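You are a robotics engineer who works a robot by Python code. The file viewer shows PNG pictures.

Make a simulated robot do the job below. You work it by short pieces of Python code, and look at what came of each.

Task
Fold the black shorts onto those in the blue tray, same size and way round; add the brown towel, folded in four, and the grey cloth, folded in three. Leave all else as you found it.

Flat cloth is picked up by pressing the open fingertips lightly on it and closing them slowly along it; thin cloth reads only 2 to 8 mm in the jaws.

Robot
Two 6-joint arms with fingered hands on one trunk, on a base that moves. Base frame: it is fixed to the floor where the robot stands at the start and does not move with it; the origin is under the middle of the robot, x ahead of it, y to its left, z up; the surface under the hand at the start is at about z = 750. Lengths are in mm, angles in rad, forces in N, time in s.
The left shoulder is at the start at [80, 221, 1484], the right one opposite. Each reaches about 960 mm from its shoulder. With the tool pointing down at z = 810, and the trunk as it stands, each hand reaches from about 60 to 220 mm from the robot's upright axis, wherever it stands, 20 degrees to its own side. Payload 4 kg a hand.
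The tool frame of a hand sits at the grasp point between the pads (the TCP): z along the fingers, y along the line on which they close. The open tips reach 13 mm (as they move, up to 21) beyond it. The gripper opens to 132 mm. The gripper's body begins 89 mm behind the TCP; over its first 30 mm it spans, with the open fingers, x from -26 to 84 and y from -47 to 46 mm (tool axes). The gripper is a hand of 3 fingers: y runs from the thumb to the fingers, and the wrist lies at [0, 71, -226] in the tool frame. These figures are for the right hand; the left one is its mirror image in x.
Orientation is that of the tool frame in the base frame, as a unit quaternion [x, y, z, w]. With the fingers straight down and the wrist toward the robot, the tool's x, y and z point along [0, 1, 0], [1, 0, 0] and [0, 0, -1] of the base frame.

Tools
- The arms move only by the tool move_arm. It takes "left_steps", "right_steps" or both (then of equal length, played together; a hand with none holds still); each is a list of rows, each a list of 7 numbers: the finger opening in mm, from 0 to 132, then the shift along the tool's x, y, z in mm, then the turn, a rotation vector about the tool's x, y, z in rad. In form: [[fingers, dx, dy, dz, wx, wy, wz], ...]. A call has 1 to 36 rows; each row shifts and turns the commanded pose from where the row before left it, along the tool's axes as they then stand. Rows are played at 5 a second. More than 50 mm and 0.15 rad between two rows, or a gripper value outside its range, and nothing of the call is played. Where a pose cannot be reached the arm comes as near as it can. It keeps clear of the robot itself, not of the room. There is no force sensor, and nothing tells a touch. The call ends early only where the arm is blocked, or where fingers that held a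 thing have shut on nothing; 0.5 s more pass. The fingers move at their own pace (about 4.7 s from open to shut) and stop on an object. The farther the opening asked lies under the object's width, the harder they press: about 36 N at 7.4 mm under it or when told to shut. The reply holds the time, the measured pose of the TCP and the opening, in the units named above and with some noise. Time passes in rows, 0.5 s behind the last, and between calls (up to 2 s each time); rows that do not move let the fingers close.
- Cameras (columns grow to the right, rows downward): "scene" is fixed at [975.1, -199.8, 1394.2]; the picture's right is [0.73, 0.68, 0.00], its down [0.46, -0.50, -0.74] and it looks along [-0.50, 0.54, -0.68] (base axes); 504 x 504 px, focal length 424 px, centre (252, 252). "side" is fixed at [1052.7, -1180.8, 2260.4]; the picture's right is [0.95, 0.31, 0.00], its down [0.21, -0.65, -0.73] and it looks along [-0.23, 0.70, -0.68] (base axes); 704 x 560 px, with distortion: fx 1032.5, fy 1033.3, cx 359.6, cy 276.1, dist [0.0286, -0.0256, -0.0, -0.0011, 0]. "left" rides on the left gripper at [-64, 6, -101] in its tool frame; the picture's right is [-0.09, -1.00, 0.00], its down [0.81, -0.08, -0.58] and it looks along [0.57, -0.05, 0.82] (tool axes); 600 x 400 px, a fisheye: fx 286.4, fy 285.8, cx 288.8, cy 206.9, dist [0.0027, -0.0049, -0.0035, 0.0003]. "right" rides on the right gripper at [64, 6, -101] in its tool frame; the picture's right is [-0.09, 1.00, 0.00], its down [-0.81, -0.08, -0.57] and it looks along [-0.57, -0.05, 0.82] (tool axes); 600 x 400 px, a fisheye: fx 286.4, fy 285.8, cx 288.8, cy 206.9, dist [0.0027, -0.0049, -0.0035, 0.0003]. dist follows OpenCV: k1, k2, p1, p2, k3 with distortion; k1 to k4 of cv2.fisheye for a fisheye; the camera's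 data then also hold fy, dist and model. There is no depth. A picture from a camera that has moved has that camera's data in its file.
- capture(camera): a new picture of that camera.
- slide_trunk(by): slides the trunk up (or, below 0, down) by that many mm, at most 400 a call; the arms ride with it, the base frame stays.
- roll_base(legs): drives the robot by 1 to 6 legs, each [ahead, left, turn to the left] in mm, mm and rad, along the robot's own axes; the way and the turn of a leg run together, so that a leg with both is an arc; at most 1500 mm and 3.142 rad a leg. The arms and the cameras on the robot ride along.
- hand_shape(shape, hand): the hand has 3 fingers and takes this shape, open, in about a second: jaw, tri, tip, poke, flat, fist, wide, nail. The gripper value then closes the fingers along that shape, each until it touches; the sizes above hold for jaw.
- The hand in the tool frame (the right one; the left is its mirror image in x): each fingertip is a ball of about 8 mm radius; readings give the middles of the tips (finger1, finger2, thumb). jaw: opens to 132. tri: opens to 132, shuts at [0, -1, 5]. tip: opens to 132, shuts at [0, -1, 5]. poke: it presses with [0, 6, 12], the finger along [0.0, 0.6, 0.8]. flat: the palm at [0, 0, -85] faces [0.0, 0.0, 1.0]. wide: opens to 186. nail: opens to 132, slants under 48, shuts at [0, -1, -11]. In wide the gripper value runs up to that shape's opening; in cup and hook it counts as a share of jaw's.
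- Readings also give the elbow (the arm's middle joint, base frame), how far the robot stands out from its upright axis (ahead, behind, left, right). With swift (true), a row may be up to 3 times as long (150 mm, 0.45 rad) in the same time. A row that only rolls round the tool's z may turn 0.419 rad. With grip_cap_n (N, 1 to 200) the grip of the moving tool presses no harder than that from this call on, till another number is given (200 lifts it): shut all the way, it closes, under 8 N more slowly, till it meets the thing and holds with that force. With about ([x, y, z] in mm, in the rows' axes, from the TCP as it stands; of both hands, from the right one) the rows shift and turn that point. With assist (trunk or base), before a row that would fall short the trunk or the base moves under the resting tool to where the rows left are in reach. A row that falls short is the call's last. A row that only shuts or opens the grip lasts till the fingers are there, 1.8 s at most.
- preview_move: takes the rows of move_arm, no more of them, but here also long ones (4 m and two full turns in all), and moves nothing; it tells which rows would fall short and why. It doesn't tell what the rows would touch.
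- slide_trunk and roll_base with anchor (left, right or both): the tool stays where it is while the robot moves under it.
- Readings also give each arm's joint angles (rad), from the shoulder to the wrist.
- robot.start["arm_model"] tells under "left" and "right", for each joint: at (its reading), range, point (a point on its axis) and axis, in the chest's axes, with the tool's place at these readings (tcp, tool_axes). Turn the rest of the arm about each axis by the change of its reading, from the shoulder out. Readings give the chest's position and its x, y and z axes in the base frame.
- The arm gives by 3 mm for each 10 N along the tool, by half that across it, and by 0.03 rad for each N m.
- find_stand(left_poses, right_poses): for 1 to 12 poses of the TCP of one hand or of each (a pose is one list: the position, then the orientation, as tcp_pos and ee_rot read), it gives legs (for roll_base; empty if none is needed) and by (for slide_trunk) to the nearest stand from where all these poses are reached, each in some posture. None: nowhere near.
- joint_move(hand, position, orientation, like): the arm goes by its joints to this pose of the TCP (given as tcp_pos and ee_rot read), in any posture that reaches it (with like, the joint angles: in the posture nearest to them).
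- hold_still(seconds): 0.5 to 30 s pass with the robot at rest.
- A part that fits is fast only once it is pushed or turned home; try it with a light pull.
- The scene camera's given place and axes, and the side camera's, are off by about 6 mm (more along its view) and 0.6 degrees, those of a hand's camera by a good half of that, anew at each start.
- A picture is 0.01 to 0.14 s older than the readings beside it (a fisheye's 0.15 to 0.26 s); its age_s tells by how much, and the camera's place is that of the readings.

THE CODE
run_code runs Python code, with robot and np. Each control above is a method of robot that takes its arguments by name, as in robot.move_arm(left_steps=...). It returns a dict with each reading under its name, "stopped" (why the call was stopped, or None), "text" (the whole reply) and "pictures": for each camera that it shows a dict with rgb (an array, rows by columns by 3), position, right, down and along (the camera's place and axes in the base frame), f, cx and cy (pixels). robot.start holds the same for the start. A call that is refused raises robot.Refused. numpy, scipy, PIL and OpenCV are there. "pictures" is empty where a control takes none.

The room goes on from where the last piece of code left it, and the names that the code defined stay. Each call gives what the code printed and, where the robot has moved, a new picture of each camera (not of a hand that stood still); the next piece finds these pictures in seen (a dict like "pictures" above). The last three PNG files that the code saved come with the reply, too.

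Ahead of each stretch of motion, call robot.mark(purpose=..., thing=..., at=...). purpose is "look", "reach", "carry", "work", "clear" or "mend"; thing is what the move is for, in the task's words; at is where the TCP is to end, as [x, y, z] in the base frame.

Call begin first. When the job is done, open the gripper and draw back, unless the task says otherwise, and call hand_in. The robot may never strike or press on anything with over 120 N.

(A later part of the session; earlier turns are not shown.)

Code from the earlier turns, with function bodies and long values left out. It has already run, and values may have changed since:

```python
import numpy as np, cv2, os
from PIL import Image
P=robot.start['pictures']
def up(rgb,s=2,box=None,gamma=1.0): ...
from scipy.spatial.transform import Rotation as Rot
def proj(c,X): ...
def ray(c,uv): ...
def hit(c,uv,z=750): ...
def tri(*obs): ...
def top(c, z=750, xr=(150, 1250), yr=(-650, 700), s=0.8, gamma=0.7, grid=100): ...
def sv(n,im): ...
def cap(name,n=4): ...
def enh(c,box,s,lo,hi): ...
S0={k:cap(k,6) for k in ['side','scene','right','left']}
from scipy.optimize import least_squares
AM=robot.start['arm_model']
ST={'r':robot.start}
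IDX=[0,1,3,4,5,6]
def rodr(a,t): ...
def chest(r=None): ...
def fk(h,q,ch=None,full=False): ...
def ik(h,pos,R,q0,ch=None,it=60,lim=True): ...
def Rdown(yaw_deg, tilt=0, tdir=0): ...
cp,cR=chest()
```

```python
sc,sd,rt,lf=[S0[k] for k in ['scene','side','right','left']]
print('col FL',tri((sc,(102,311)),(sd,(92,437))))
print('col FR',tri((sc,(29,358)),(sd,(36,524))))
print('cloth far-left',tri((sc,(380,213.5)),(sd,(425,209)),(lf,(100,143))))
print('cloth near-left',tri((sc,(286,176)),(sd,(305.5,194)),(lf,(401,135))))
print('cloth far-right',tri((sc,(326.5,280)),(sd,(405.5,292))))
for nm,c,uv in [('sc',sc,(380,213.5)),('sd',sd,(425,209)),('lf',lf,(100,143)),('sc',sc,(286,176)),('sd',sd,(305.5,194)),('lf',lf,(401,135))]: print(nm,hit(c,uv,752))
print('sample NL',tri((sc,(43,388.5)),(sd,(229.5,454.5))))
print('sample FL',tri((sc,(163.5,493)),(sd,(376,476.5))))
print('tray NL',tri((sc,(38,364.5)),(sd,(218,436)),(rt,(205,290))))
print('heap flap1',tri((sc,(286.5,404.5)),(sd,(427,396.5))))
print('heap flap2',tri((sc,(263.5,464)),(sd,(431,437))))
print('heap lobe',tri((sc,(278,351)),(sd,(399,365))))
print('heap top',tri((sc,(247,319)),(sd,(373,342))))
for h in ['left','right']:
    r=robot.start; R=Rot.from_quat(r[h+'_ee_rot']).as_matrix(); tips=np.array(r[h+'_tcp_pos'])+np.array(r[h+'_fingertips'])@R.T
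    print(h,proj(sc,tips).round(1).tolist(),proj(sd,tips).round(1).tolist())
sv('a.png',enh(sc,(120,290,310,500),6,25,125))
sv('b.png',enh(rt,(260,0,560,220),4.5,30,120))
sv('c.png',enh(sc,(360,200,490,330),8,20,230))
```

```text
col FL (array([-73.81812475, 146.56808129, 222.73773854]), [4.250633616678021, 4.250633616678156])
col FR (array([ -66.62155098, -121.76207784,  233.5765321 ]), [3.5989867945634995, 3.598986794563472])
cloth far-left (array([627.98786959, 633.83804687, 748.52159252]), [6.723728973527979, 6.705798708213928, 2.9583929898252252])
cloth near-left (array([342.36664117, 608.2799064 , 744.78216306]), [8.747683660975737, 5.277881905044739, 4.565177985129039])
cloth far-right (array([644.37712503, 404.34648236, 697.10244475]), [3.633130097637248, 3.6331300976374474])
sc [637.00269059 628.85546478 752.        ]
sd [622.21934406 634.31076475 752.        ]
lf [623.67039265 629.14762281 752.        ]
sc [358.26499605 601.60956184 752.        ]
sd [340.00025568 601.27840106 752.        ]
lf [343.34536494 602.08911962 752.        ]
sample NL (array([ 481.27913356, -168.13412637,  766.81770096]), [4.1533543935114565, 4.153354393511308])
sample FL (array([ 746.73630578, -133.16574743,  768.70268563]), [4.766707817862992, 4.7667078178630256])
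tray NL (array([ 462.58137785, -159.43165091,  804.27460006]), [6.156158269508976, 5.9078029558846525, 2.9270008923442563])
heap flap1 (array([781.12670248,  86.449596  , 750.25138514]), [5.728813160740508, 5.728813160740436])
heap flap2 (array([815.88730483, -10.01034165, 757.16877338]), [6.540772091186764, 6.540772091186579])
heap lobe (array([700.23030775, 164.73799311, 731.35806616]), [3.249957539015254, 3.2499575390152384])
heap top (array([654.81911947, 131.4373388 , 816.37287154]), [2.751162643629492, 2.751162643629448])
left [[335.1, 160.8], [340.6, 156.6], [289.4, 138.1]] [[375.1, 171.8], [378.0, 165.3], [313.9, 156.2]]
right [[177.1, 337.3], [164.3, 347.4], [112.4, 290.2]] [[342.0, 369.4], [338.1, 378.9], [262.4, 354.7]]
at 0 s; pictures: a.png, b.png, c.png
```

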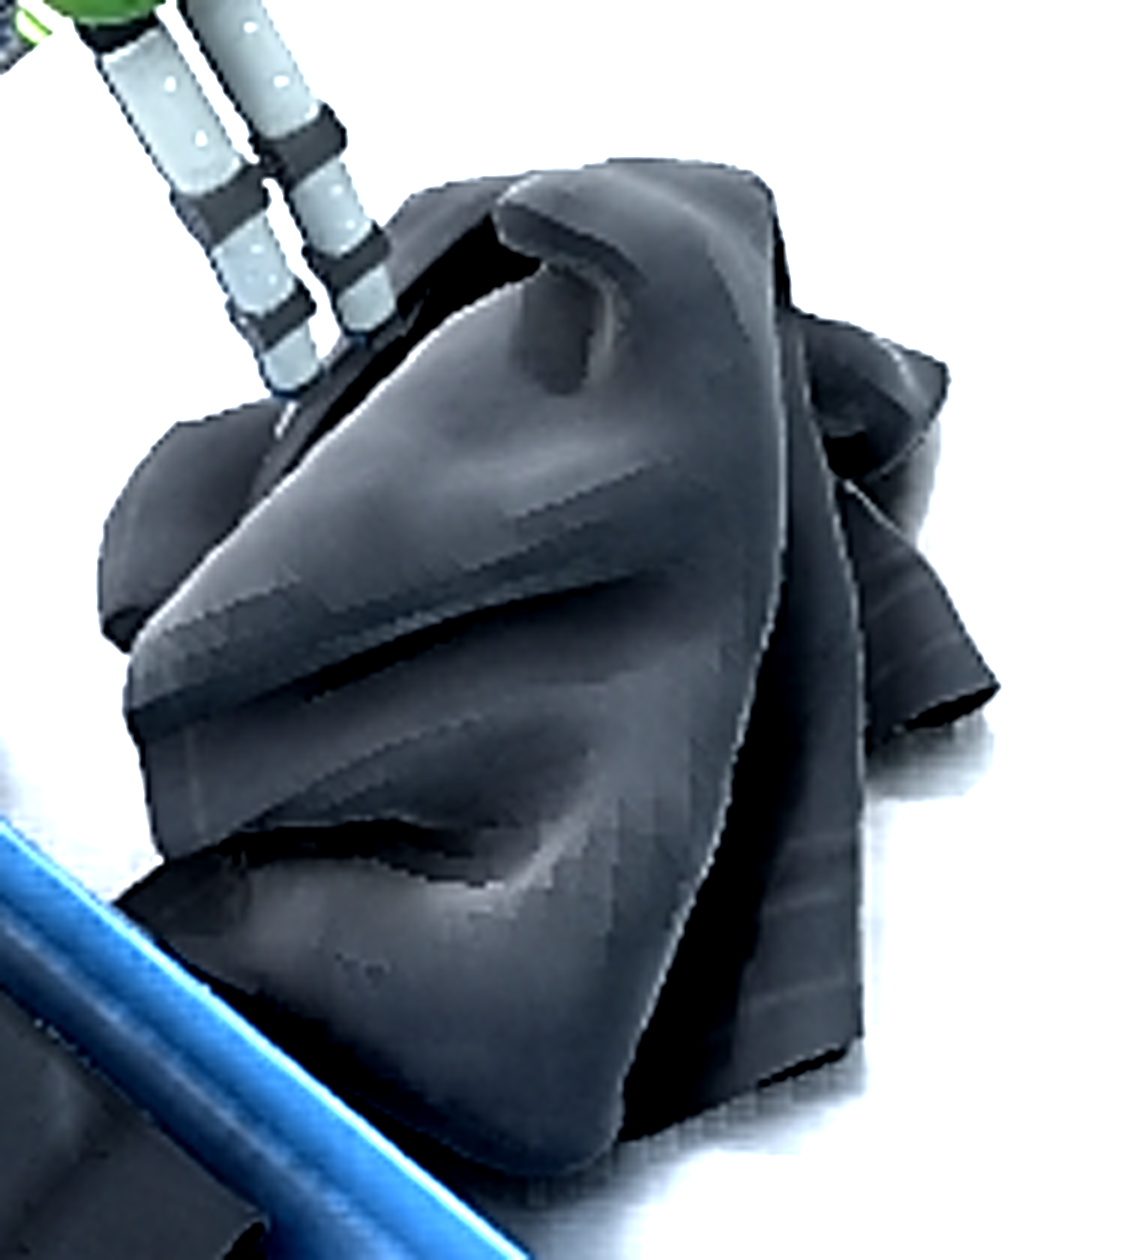

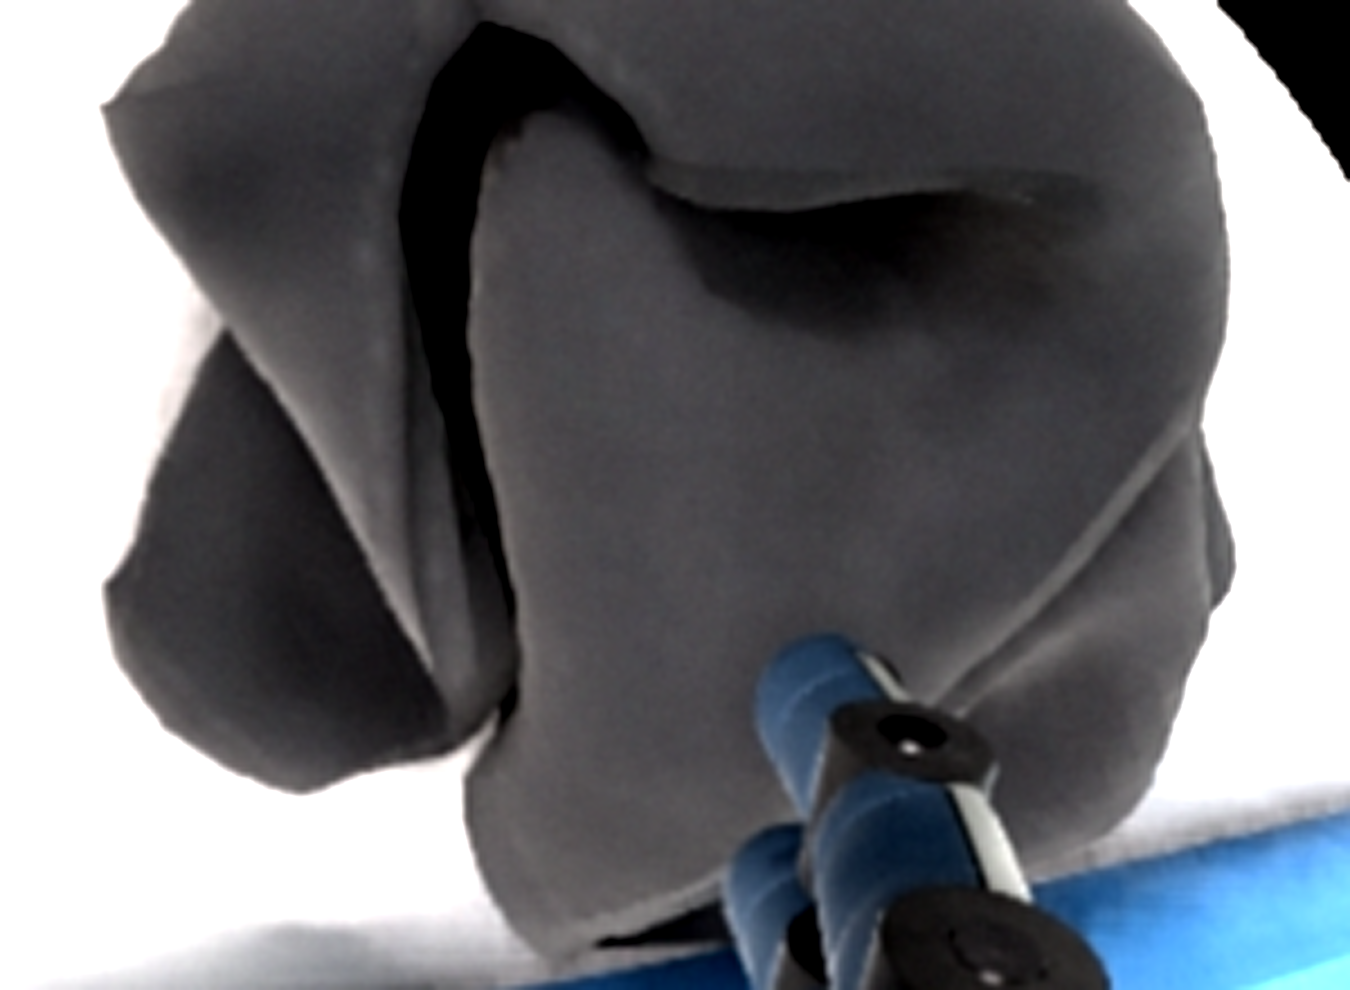

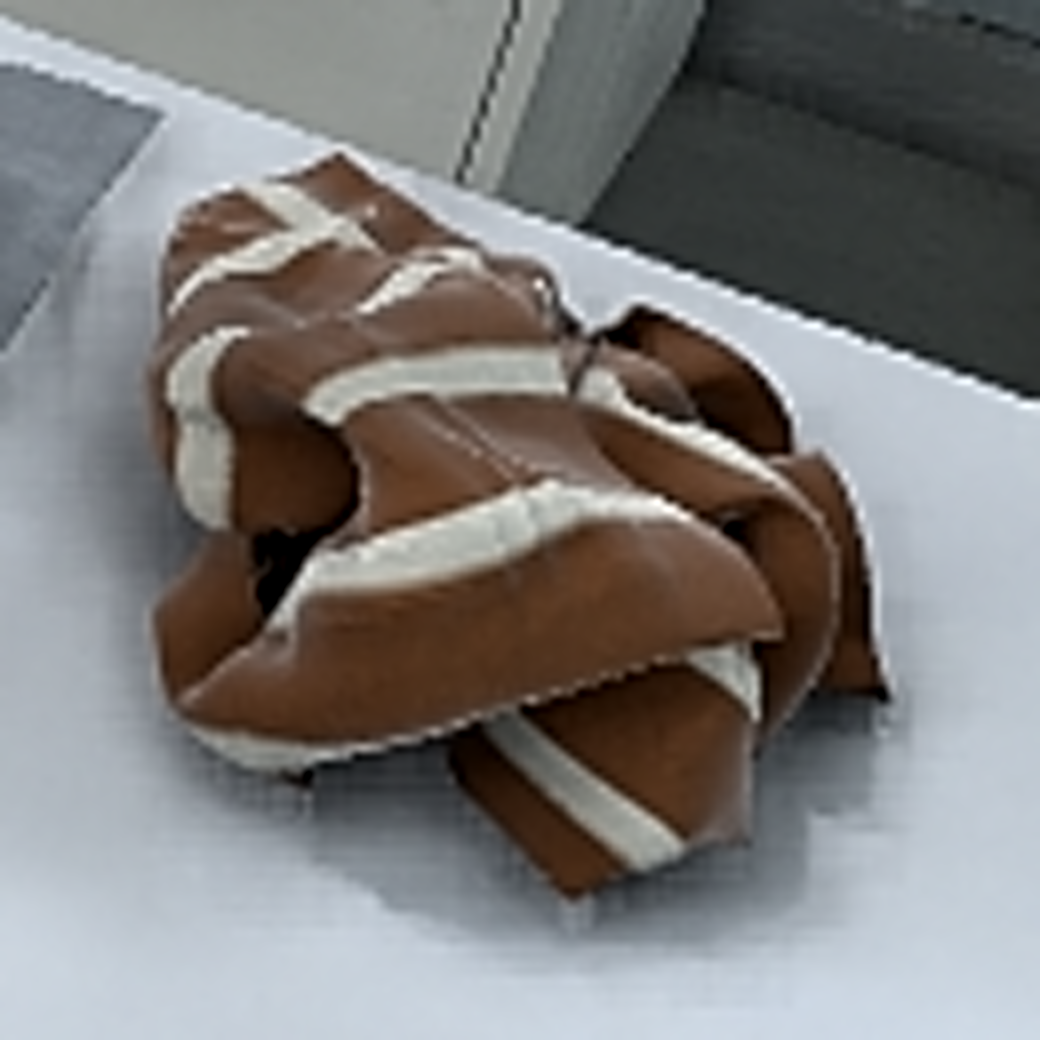

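```python
sc=S0['scene']=cap('scene',16); sd=S0['side']=cap('side',16)
A=np.radians(7.7); EU=np.array([np.cos(A),np.sin(A),0]); EV=np.array([-np.sin(A),np.cos(A),0])
def T(p): p=np.asarray(p,float); return np.stack([p@EU,p@EV,p[...,2]],-1).round(1)
def B(u,v,z): return u*EU+v*EV+np.array([0,0,z])
for nm,uv in [('NR',(285.5,369.5)),('hem FR',(396.5,355)),('cross',(396.5,340)),('slant far',(406,335)),('slant near',(310,365))]:
    print(nm,T(hit(rt,uv,768)),T(hit(rt,uv,760)))
for uv in [(205,290),(208,282),(535,331),(599,190),(280,386)]: print('rim',uv,T(hit(rt,uv,804)))
for uv in [(218,248),(585,174),(523,312)]: print('foot',uv,T(hit(rt,uv,750)))
for uv in [(76,0),(100,100),(140,185),(196,272)]: print('edge',uv,T(hit(rt,uv,750)))
for uv in [(436,20),(431,90),(380,147),(250,152),(50,171)]: print('edgeL',uv,T(hit(lf,uv,750)))
g=lambda c,box,s,lo,hi: cv2.cvtColor(enh(c,box,s,lo,hi),cv2.COLOR_RGB2GRAY)
sv('a.png',g(sc,(60,430,180,504),10,45,85))
sv('b.png',g(sc,(205,330,300,490),7,25,85))
sv('c.png',g(sd,(280,330,440,560),5,30,85))
```

```text
NR [ 448. -524.  768.] [ 443.3 -543.   760. ]
hem FR [ 652.9 -533.6  768. ] [ 656.1 -553.1  760. ]
cross [ 647.9 -467.5  768. ] [ 650.9 -484.4  760. ]
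slant far [ 663.3 -456.6  768. ] [ 666.8 -473.1  760. ]
slant near [ 495.5 -513.2  768. ] [ 492.6 -531.9  760. ]
rim (205, 290) [ 436.6 -224.4  804. ]
rim (208, 282) [ 445.3 -212.9  804. ]
rim (535, 331) [ 969.8 -566.4  804. ]
rim (599, 190) [ 921.8 -204.3  804. ]
rim (280, 386) [ 440.1 -516.4  804. ]
foot (218, 248) [ 443.6 -217.5  750. ]
foot (585, 174) [ 959.5 -219.1  750. ]
foot (523, 312) [ 961.5 -563.   750. ]
edge (76, 0) [401.8  78.3 750. ]
edge (100, 100) [391.8 -24.2 750. ]
edge (140, 185) [ 392.4 -119.8  750. ]
edge (196, 272) [ 399.1 -250.9  750. ]
edgeL (436, 20) [396.9 446.7 750. ]
edgeL (431, 90) [396.4 508.4 750. ]
edgeL (380, 147) [438.7 563.3 750. ]
edgeL (250, 152) [553.4 565.  750. ]
edgeL (50, 171) [796.7 562.6 750. ]
at 0 s; pictures: a.png, b.png, c.png
```

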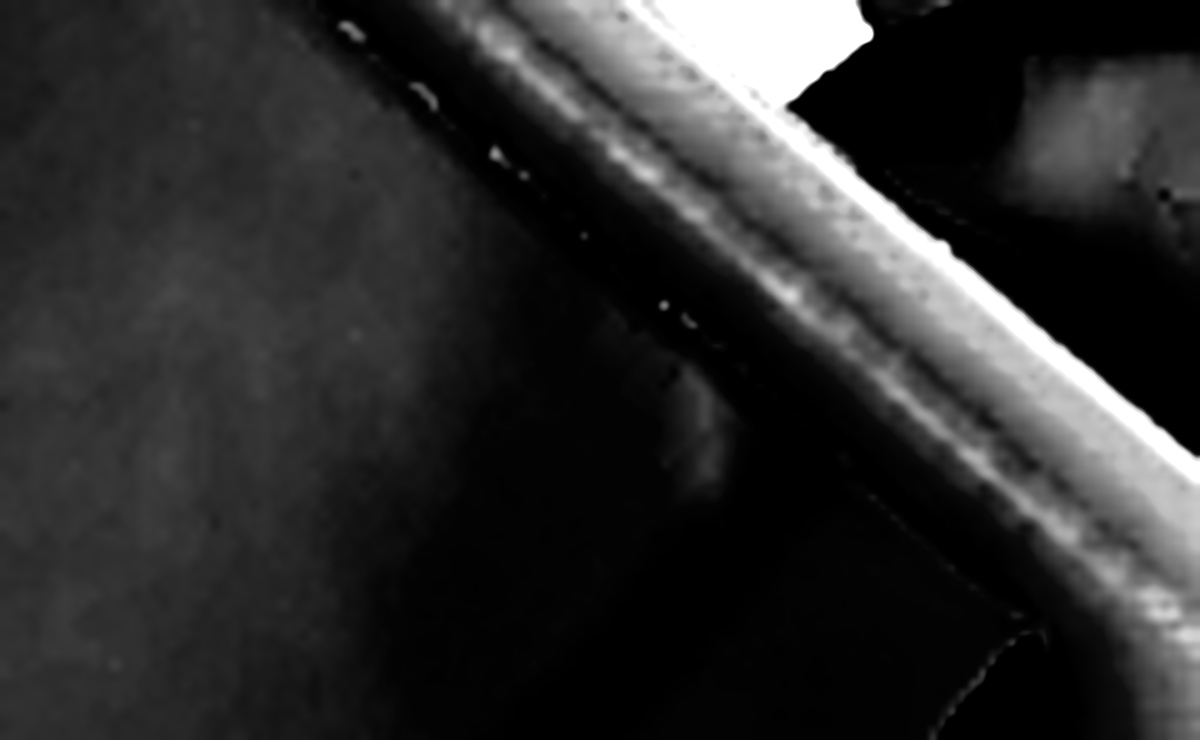

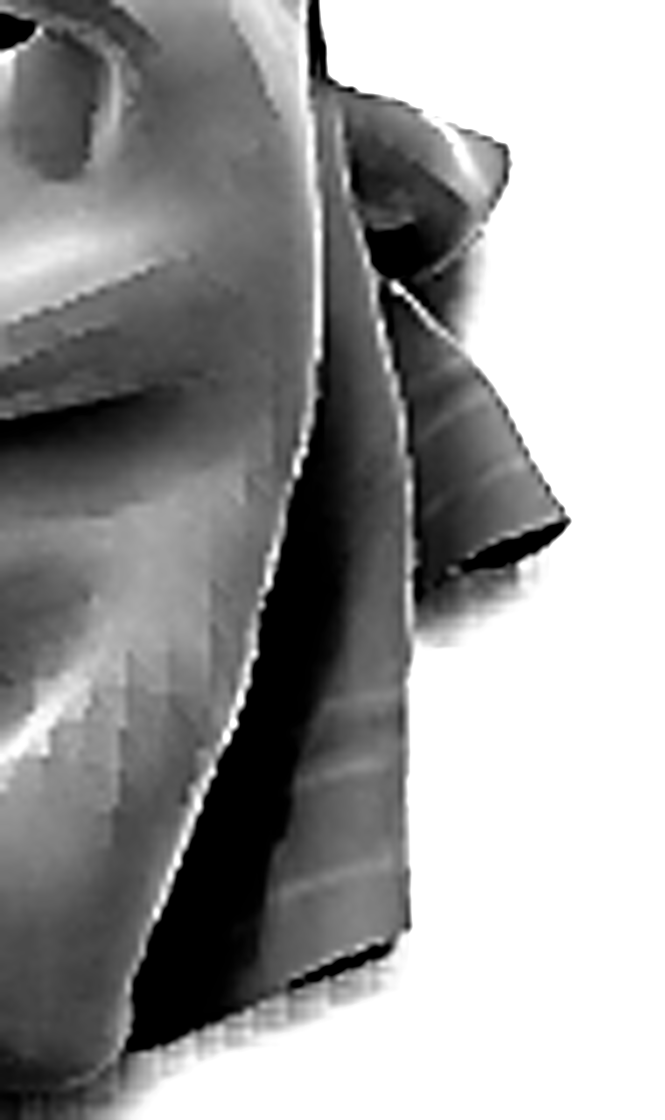

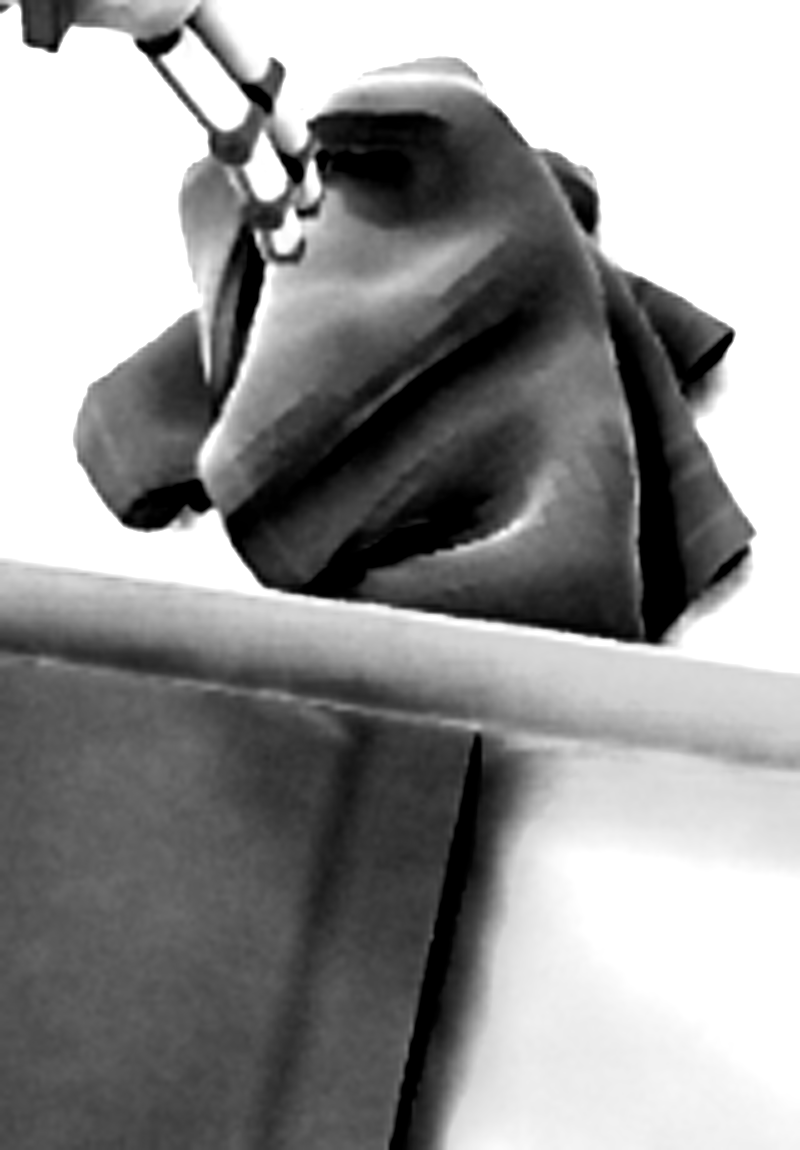

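```python
def chest_at(u0,v0,hd_deg,z):
    a=A+np.radians(hd_deg); R=rodr([0,0,1],a); return B(u0,v0,z)+R@np.array([6,0,0]),R
def RT(yaw,tilt=0,tdir=0): return Rdown(yaw+7.7,tilt,tdir+7.7)
def solve(h,p,R,ch,q7s=(-2,0,2)):
    out=[]
    for q7 in q7s:
        q0=np.array([0,0.6,0,1.2,0,-1.3,q7])
        q,e,er=ik(h,p,R,q0,ch)
        if e<1 and er<.01 and q[5]<0.3 and abs(q[4])<2.0: return q
    return None
for z in [1484,1334,1234]:
    ch=chest_at(220,20,0,z)
    print('chest z',z,'right hand; yaws ok (of -165..165 step 30)')
    for u in [1000,900,800,650,500,420]:
        s='%4d '%u
        for v in [300,150,0,-200,-400]:
            t='';ez=2000
            for yaw in range(-165,180,30):
                q=solve('right',B(u,v,760),RT(yaw),ch)
                t+='#' if q is not None else '.'
                if q is not None: ez=min(ez,fk('right',q,ch,True)[2][2][2])
            s+=' '+t+'(%4d)'%ez
        print(s)
```

```text
chest z 1484 right hand; yaws ok (of -165..165 step 30)
1000  ............(2000) ............(2000) ............(2000) ............(2000) ............(2000)
 900  ............(2000) ............(2000) ............(2000) ............(2000) ............(2000)
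 800  ............(2000) ............(2000) ###.......##(1144) ####....####(1125) ##.......###(1142)
 650  ............(2000) #.###.....##(1127) ############(1107) ############(1107) ############(1107)
 500  #####.......(1145) ############(1107) #.#####.####(1107) ############(1110) ####.#####.#(1107)
 420  ##.###......(1136) ##.#########(1107) ############(1107) ############(1128) ############(1107)
chest z 1334 right hand; yaws ok (of -165..165 step 30)
1000  ............(2000) ............(2000) ............(2000) #..........#(1135) ............(2000)
 900  ............(2000) ##..........(1118) .###......##(1034) ####....####(1006) ##......###.(1033)
 800  ............(2000) #####.....##(1013) #####...####( 978) ####....####( 967) ####...#####( 977)
 650  #####.....##(1014) #.####...###( 968) #####....###( 957) ####....####( 957) ###....#####( 957)
 500  #######...##( 979) ######....##( 957) #.###.....##( 960) ###......###( 988) ##.....###.#( 961)
 420  ##.####...##( 974) ##.###.....#( 957) #####......#( 975) ###......###(1026) #......#####( 976)
chest z 1234 right hand; yaws ok (of -165..165 step 30)
1000  ............(2000) ............(2000) .#.........#(1047) ##........##( 988) #.........#.(1044)
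 900  ............(2000) ###........#( 984) .####...####( 934) ####....####( 911) ####...####.( 933)
 800  #.##.......#(1012) #####.#..###( 917) ####.....###( 883) ###......###( 872) ###.....###.( 885)
 650  ######....##( 917) #.###.....##( 873) ####......##( 857) ###......###( 857) ##......####( 857)
 500  ##.###.....#( 887) #####......#( 857) #.##.......#( 862) ###......###( 881) #.......##.#( 863)
 420  ##.###.....#( 879) ##.##.......( 857) #####......#( 869) ............(2000) #......#####( 870)
at 0 s; pictures: none, as the robot has not moved
```

```python
def upd(r):
    ST['r']=r
    return r
def show(r=None):
    r=r or ST['r']
    print('t',r.get('clock'),'stopped',r.get('stopped'),'base',r['robot x, y, heading'],'chest z',r['chest position'][2])
    for h in ['left','right']:
        R=Rot.from_quat(r[h+'_ee_rot']).as_matrix(); Rt=rodr([0,0,1],-A)@R
        print(' ',h,'uvz',T(r[h+'_tcp_pos']),'grip',r[h+'_grip_width'],'y',Rt[:,1].round(2),'z',Rt[:,2].round(2),'q',np.round(r[h+'_joint angles'],2))
def leg_to(u,v,hd_deg=0):
    x,y,th=ST['r']['robot x, y, heading']; d=B(u,v,0)[:2]-[x,y]; dt=A+np.radians(hd_deg)-th
    d=rodr([0,0,1],-(th+dt/2))[:2,:2]@d
    if abs(dt)>1e-6: d=d*(dt/2)/np.sin(dt/2)
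    return [float(d[0]),float(d[1]),float(dt)]
lg=leg_to(250,30); print(lg)
robot.mark(purpose='reach',thing='black shorts',at=B(811,19,878).tolist())
r=upd(robot.roll_base(legs=[lg])); show(); print(r['text'])
```

```text
[249.14491166584529, 45.09228626931813, 0.13639035240356337]
t 2.7 stopped None base [242.1, 61.0, 0.128] chest z 1484.1
  left uvz [695.2 621.  876.4] grip 131.8 y [ 1. -0. -0.] z [-0. -0. -1.] q [ 0.71  0.57  0.    0.86 -0.47 -1.96 -0.77]
  right uvz [811.7  15.3 877.4] grip 131.8 y [ 1.   -0.01 -0.  ] z [-0. -0. -1.] q [-0.36  0.66  0.    0.71  0.26 -2.02  0.4 ]
clock: 2.7
left_tcp_pos: [605.7, 708.5, 876.4]
left_ee_rot: [0.659, 0.752, -0.002, 0.0]
left_grip_width: 131.8
left_shape: jaw
left_fingertips: [[-11.5, 73.8, 5.4], [12.2, 73.2, 4.5], [-0.3, -74.8, 4.2]]
left_joint angles: [0.712, 0.572, 0.0, 0.859, -0.469, -1.957, -0.773]
left_elbow: [450.0, 467.0, 1190.0]
right_tcp_pos: [802.3, 123.9, 877.4]
right_ee_rot: [0.66, 0.751, -0.002, 0.001]
right_grip_width: 131.8
right_shape: jaw
right_fingertips: [[12.9, 73.8, 6.0], [-11.7, 74.7, 5.1], [-0.4, -75.0, 3.2]]
right_joint angles: [-0.361, 0.661, 0.0, 0.707, 0.255, -2.019, 0.396]
right_elbow: [580.0, -24.0, 1212.0]
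trunk travel left (down, up): [-737.0, 103.0]
robot x, y, heading: [242.1, 61.0, 0.128]
stands out: [700.0, 290.0, 650.0, 310.0]
chest position: [248.5, 65.5, 1484.1]
chest axes: [[0.9915, 0.1299, -0.0039], [-0.1299, 0.9915, -0.0019], [0.0036, 0.0024, 1.0]]
at 3 s; pictures: scene, right, left, side
```

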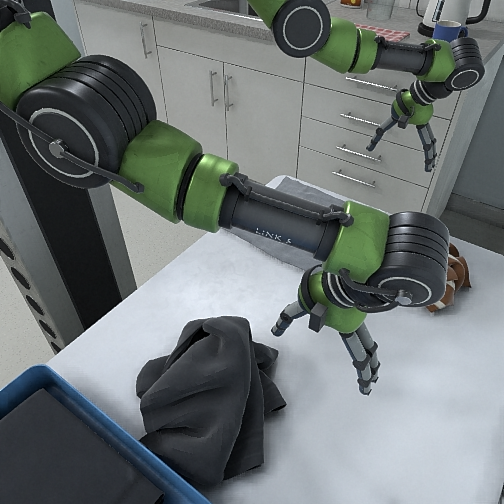

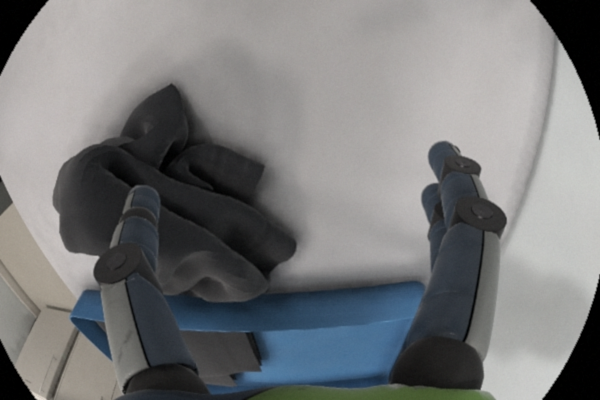

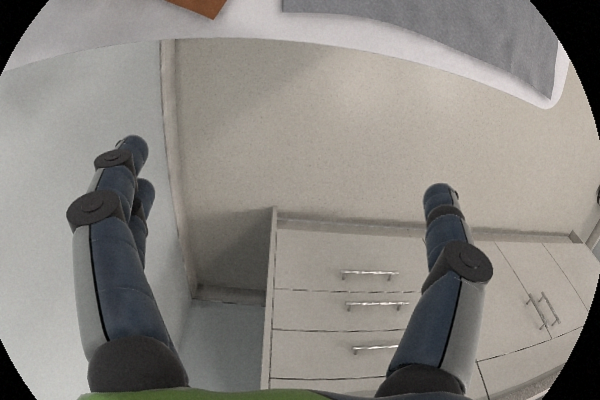

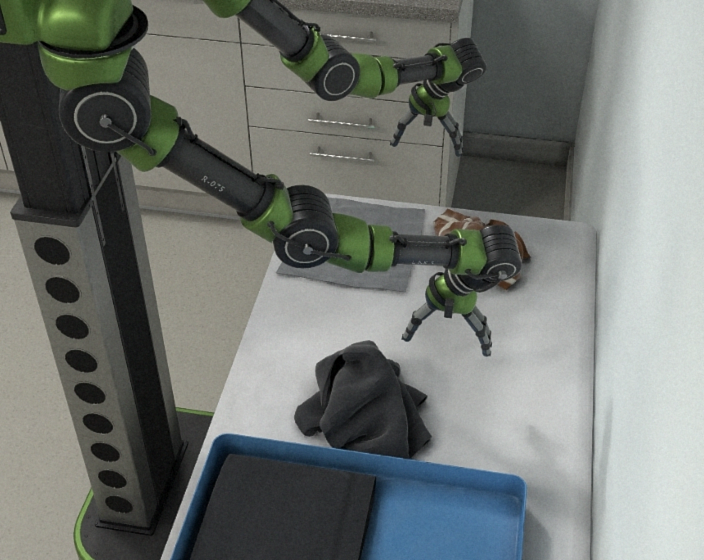

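```python
S1={k:cap(k,10) for k in ['side','scene','right','left']}
g=lambda c,box,s,lo,hi: cv2.cvtColor(enh(c,box,s,lo,hi),cv2.COLOR_RGB2GRAY)
sv('a.png',g(S1['right'],(90,70,310,310),5,12,75))
sv('b.png',enh(S1['right'],(160,300,320,400),8,15,100))
print(S1['right']['position'])
```

```text
[800.7 188.7 977.8]
at 3 s; pictures: a.png, b.png
```

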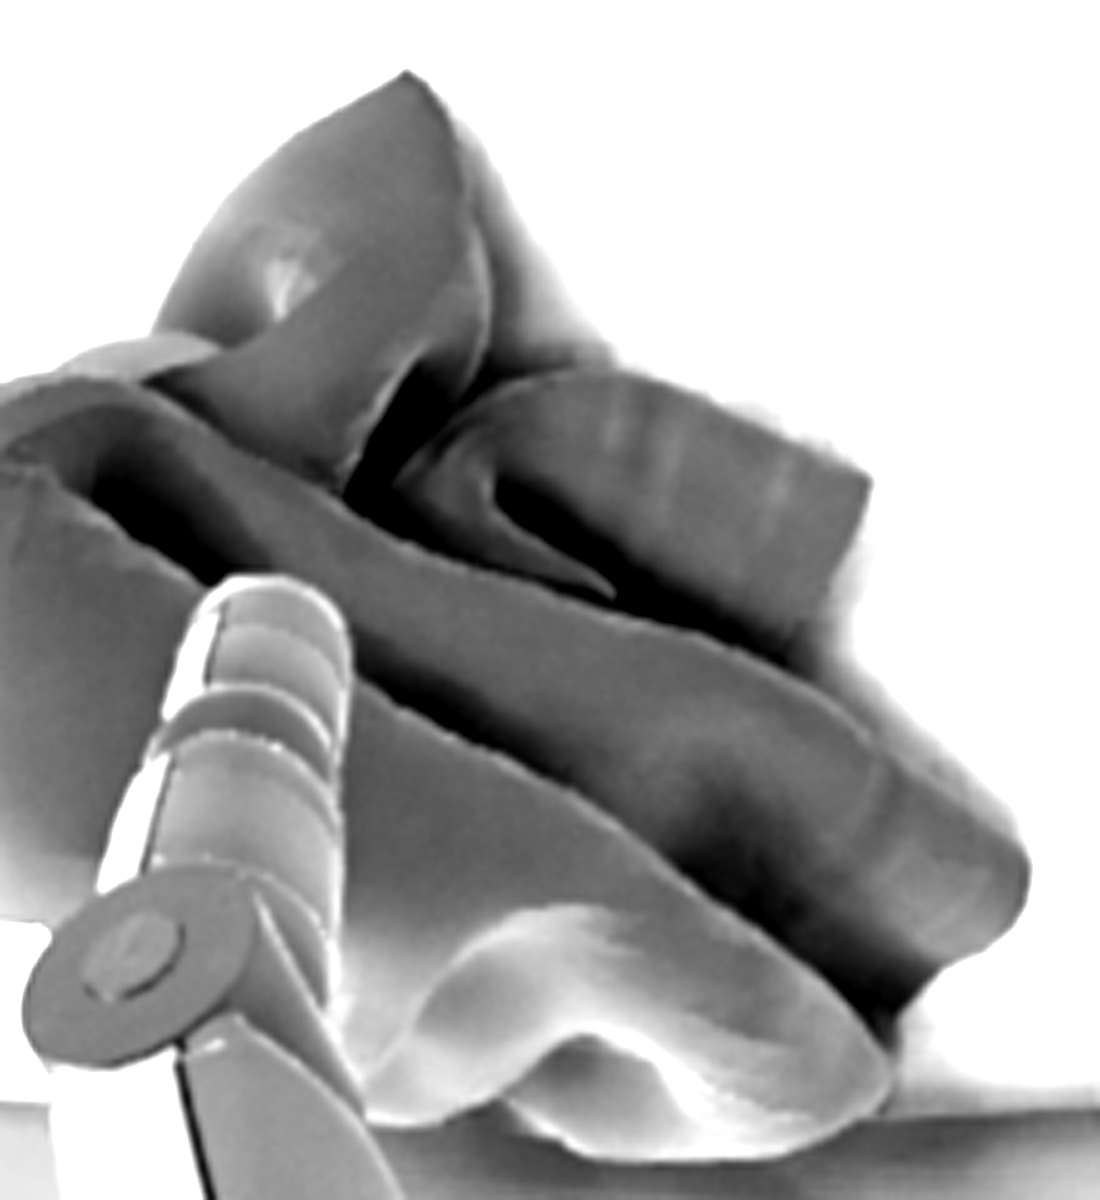

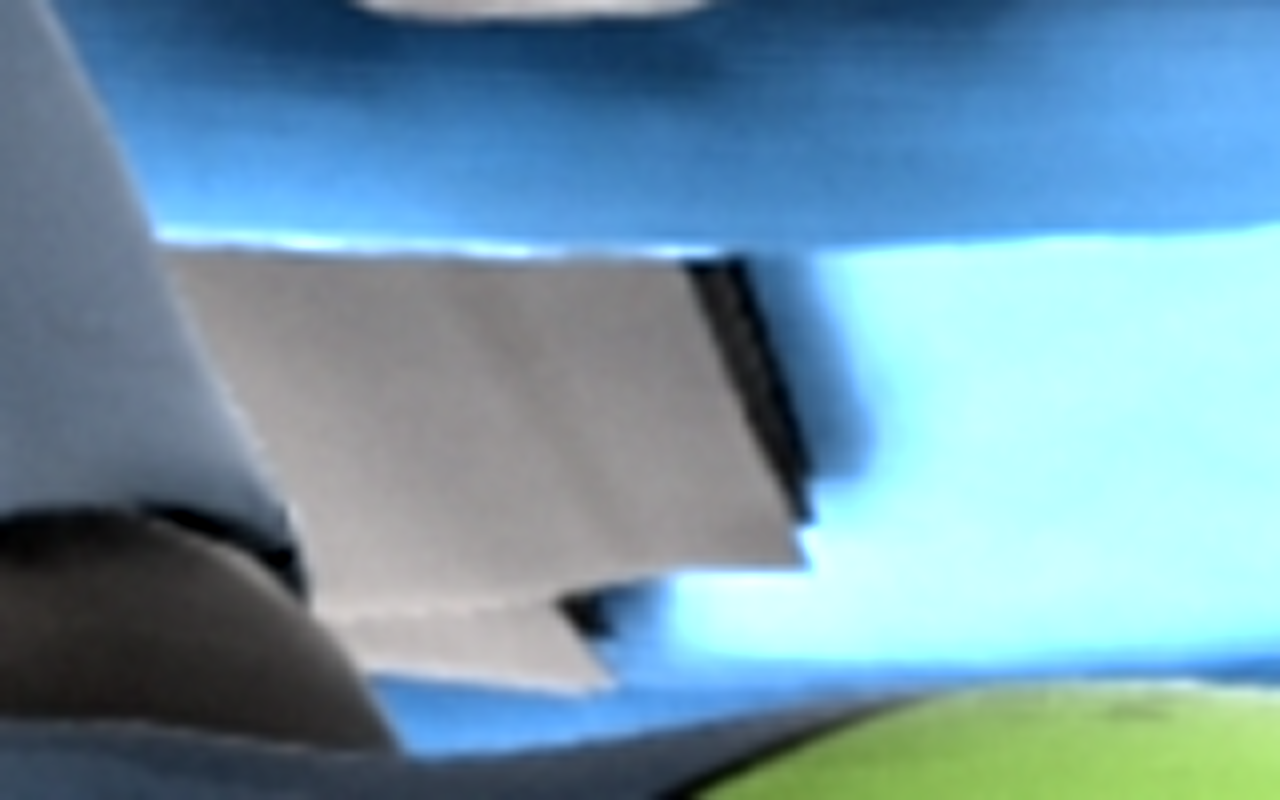

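```python
def tips(r,h):
    R=Rot.from_quat(r[h+'_ee_rot']).as_matrix(); return np.array(r[h+'_tcp_pos'])+np.array(r[h+'_fingertips'])@R.T
def tile(c,X,w=12,s=9,rad=8):
    uv=proj(c,X); x0,y0=int(round(uv[0]))-w,int(round(uv[1]))-w
    im=cv2.copyMakeBorder(c['rgb'],50,50,50,50,cv2.BORDER_CONSTANT)[y0+50:y0+50+2*w+1,x0+50:x0+50+2*w+1]
    im=up(im,s,gamma=0.7).copy(); ctr=((uv-[x0,y0]+.5)*s-.5)
    rr=rad*c['f']/np.linalg.norm(X-c['position'])*s
    cv2.circle(im,tuple(int(round(t)) for t in ctr),int(rr),(255,0,0),1)
    return im
rows=[]
for cam in ['scene','side']:
    for S,r in [(S0,robot.start),(S1,ST['r'])]:
        rows.append(np.hstack([tile(S[cam],X) for h in ['left','right'] for X in tips(r,h)]))
sv('a.png',np.vstack(rows))
```

```text
at 3 s; pictures: a.png
```

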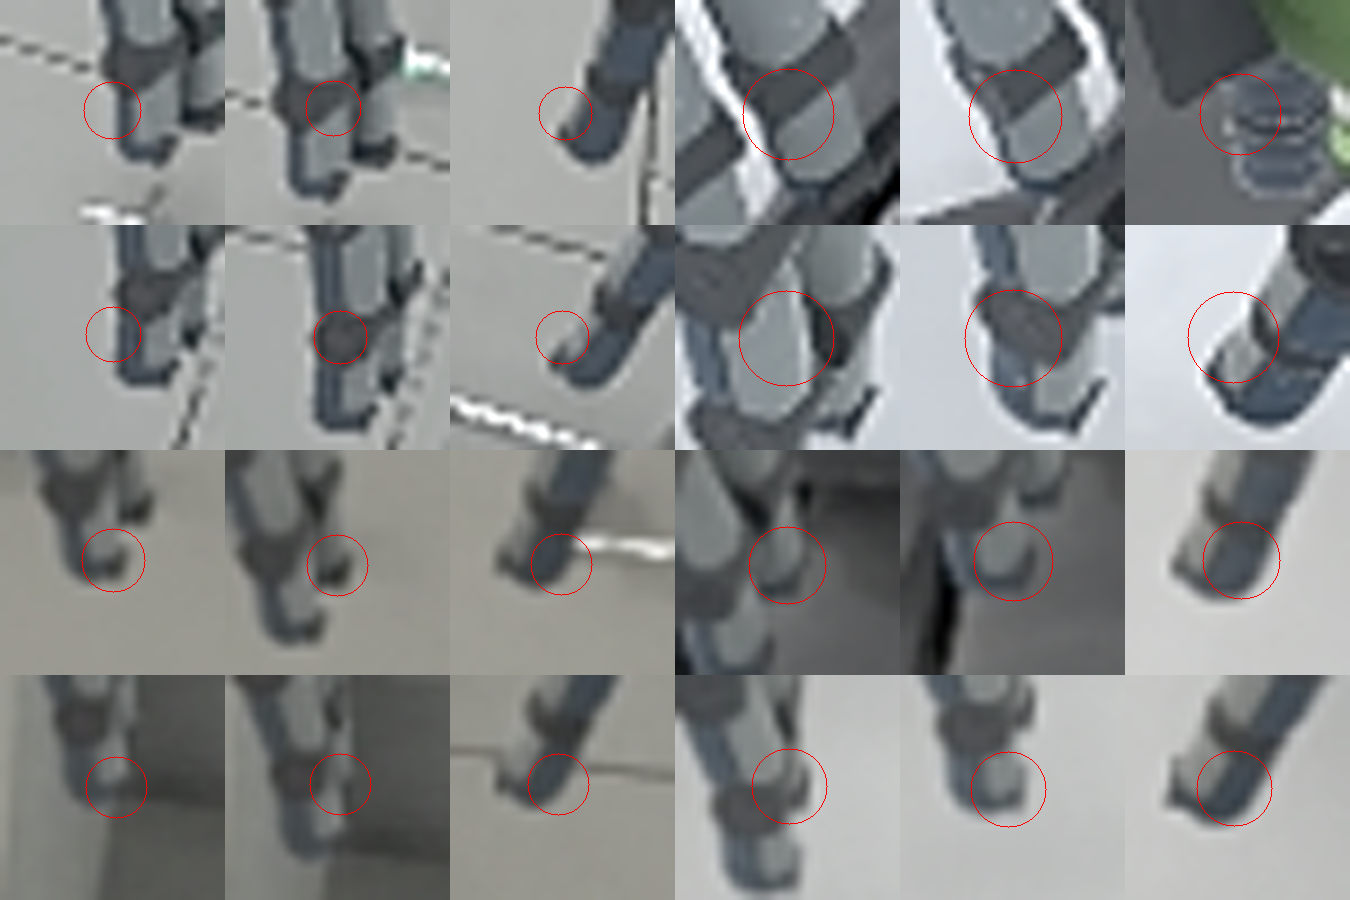

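```python
r1=ST['r']; r0=robot.start
OBS={'scene':[],'side':[]}
def add(cam,r,h,i,off): X=tips(r,h)[i]; OBS[cam].append((X,proj(P[cam],X)+off))
for a in [(r0,'left',0,(3.6,3)),(r0,'left',2,(2.9,2.8)),(r0,'right',0,(2.9,4.3)),(r0,'right',1,(3,4.1)),(r0,'right',2,(4,4.5)),(r1,'left',0,(3.6,2.9)),(r1,'left',2,(2.8,2.9)),(r1,'right',1,(3.1,5.2)),(r1,'right',2,(2.8,4.8))]: add('scene',*a)
for a in [(r0,'left',0,(-1.8,-.6)),(r0,'left',2,(-2.6,-.5)),(r0,'right',1,(-1.8,0)),(r0,'right',2,(-2.4,.5)),(r1,'left',0,(-2,-.8)),(r1,'left',2,(-2.4,-.5)),(r1,'right',1,(-2.2,-1)),(r1,'right',2,(-2.5,.2))]: add('side',*a)
def adj(c,p):
    c=dict(c); R=Rot.from_rotvec(p[3:]).as_matrix(); c['position']=c['position']+p[:3]
    for k in ['right','down','along']: c[k]=R@c[k]
    return c
CAL={}
def fitcal():
    for cam in OBS:
        X=np.array([o[0] for o in OBS[cam]]); U=np.array([o[1] for o in OBS[cam]])
        f=lambda p: np.r_[((proj(adj(P[cam],p),X)-U)/0.6).ravel(),p[:3]/6,p[3:]/0.008]
        s=least_squares(f,np.zeros(6),x_scale=[5,5,5,.01,.01,.01]); CAL[cam]=s.x; print(cam,s.x.round(4),np.abs(s.fun[:-6]).max()*.6)
fitcal()
def fix(c,name):
    if name in CAL:
        a=adj(P[name],CAL[name]); c=dict(c)
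        for k in ['position','right','down','along']: c[k]=a[k]
    return c
_cap=cap
def cap(name,n=4): return fix(_cap(name,n),name)
for S in [S0,S1]:
    for k in CAL: S[k]=fix(S[k],k)
sc,sd,rt1,lf1=[S1[k] for k in ['scene','side','right','left']]
def tt(*o): X,e=tri(*o); return T(X),np.round(e,1)
print('cloth FL',tt((sc,(380,213.5)),(sd,(425,209)),(lf,(100,143)),(lf1,(281.5,12))))
print('cloth NL',tt((sc,(286,176)),(sd,(305.5,194)),(lf,(401,135)),(lf1,(551,99))))
print('flap1',tt((sc,(286,404.3)),(sd,(426.5,396.5)),(rt1,(263.8,165.7))))
print('flap2',tt((sc,(263.3,463)),(sd,(431,436.5)),(rt1,(295.5,243))))
print('lobe',tt((sc,(278,351)),(rt1,(171,84))))
print('sample NL',tt((sc,(43,388.5)),(sd,(229.5,454.5))))
print('sample FL',tt((sc,(163.5,493)),(sd,(375,476.5))))
print('sample hemFR',tt((rt,(396.5,355)),(rt1,(236,385))))
print('sample waistFR',T(hit(rt1,(260.3,370.5),770)))
def topT(c,z=752,ur=(350,1120),vr=(-600,600),s=1.0,gamma=0.6,grid=100,lohi=None):
    c=dict(c); R=rodr([0,0,1],-A)
    for k in ['position','right','down','along']: c[k]=R@c[k]
    if lohi: c['rgb']=np.clip((c.get('rgbf',c['rgb']).astype(float)-lohi[0])/(lohi[1]-lohi[0])*255,0,255).astype(np.uint8)
    return top(c,z,ur,vr,s,gamma,grid)
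sv('a.png',topT(S0['side'])); sv('b.png',topT(S0['scene'])); sv('c.png',topT(rt1,760,(600,900),(-230,120),3,1,50,(10,90)))
```

```text
scene [-1.9055e+00  2.9563e+00  4.9223e+00 -2.7000e-03  5.0000e-03  5.7000e-03] 0.5159841337169553
side [ 2.1257e+00  3.4358e+00  2.7670e-01 -1.6000e-03  1.1000e-03 -2.3000e-03] 0.550697527552245
cloth FL (array([705.7, 541.7, 752.3]), array([1.7, 1.6, 3.1, 1.8]))
cloth NL (array([422.8, 550.1, 753.8]), array([1.7, 1.5, 1.1, 0.3]))
flap1 (array([785.7, -26.4, 764.1]), array([1. , 1.5, 1.3]))
flap2 (array([ 805.6, -118.7,  761.3]), array([0.8, 1.1, 0.4]))
lobe (array([720.7,  53.5, 759.3]), array([1.4, 1.4]))
sample NL (array([ 458.2, -235.4,  780.1]), array([0.1, 0.1]))
sample FL (array([ 720.5, -232.8,  773.4]), array([0.7, 0.7]))
sample hemFR (array([ 649.4, -512.6,  775.2]), array([1.3, 1.3]))
sample waistFR [ 715.7 -432.2  770. ]
at 3 s; pictures: a.png, b.png, c.png
```

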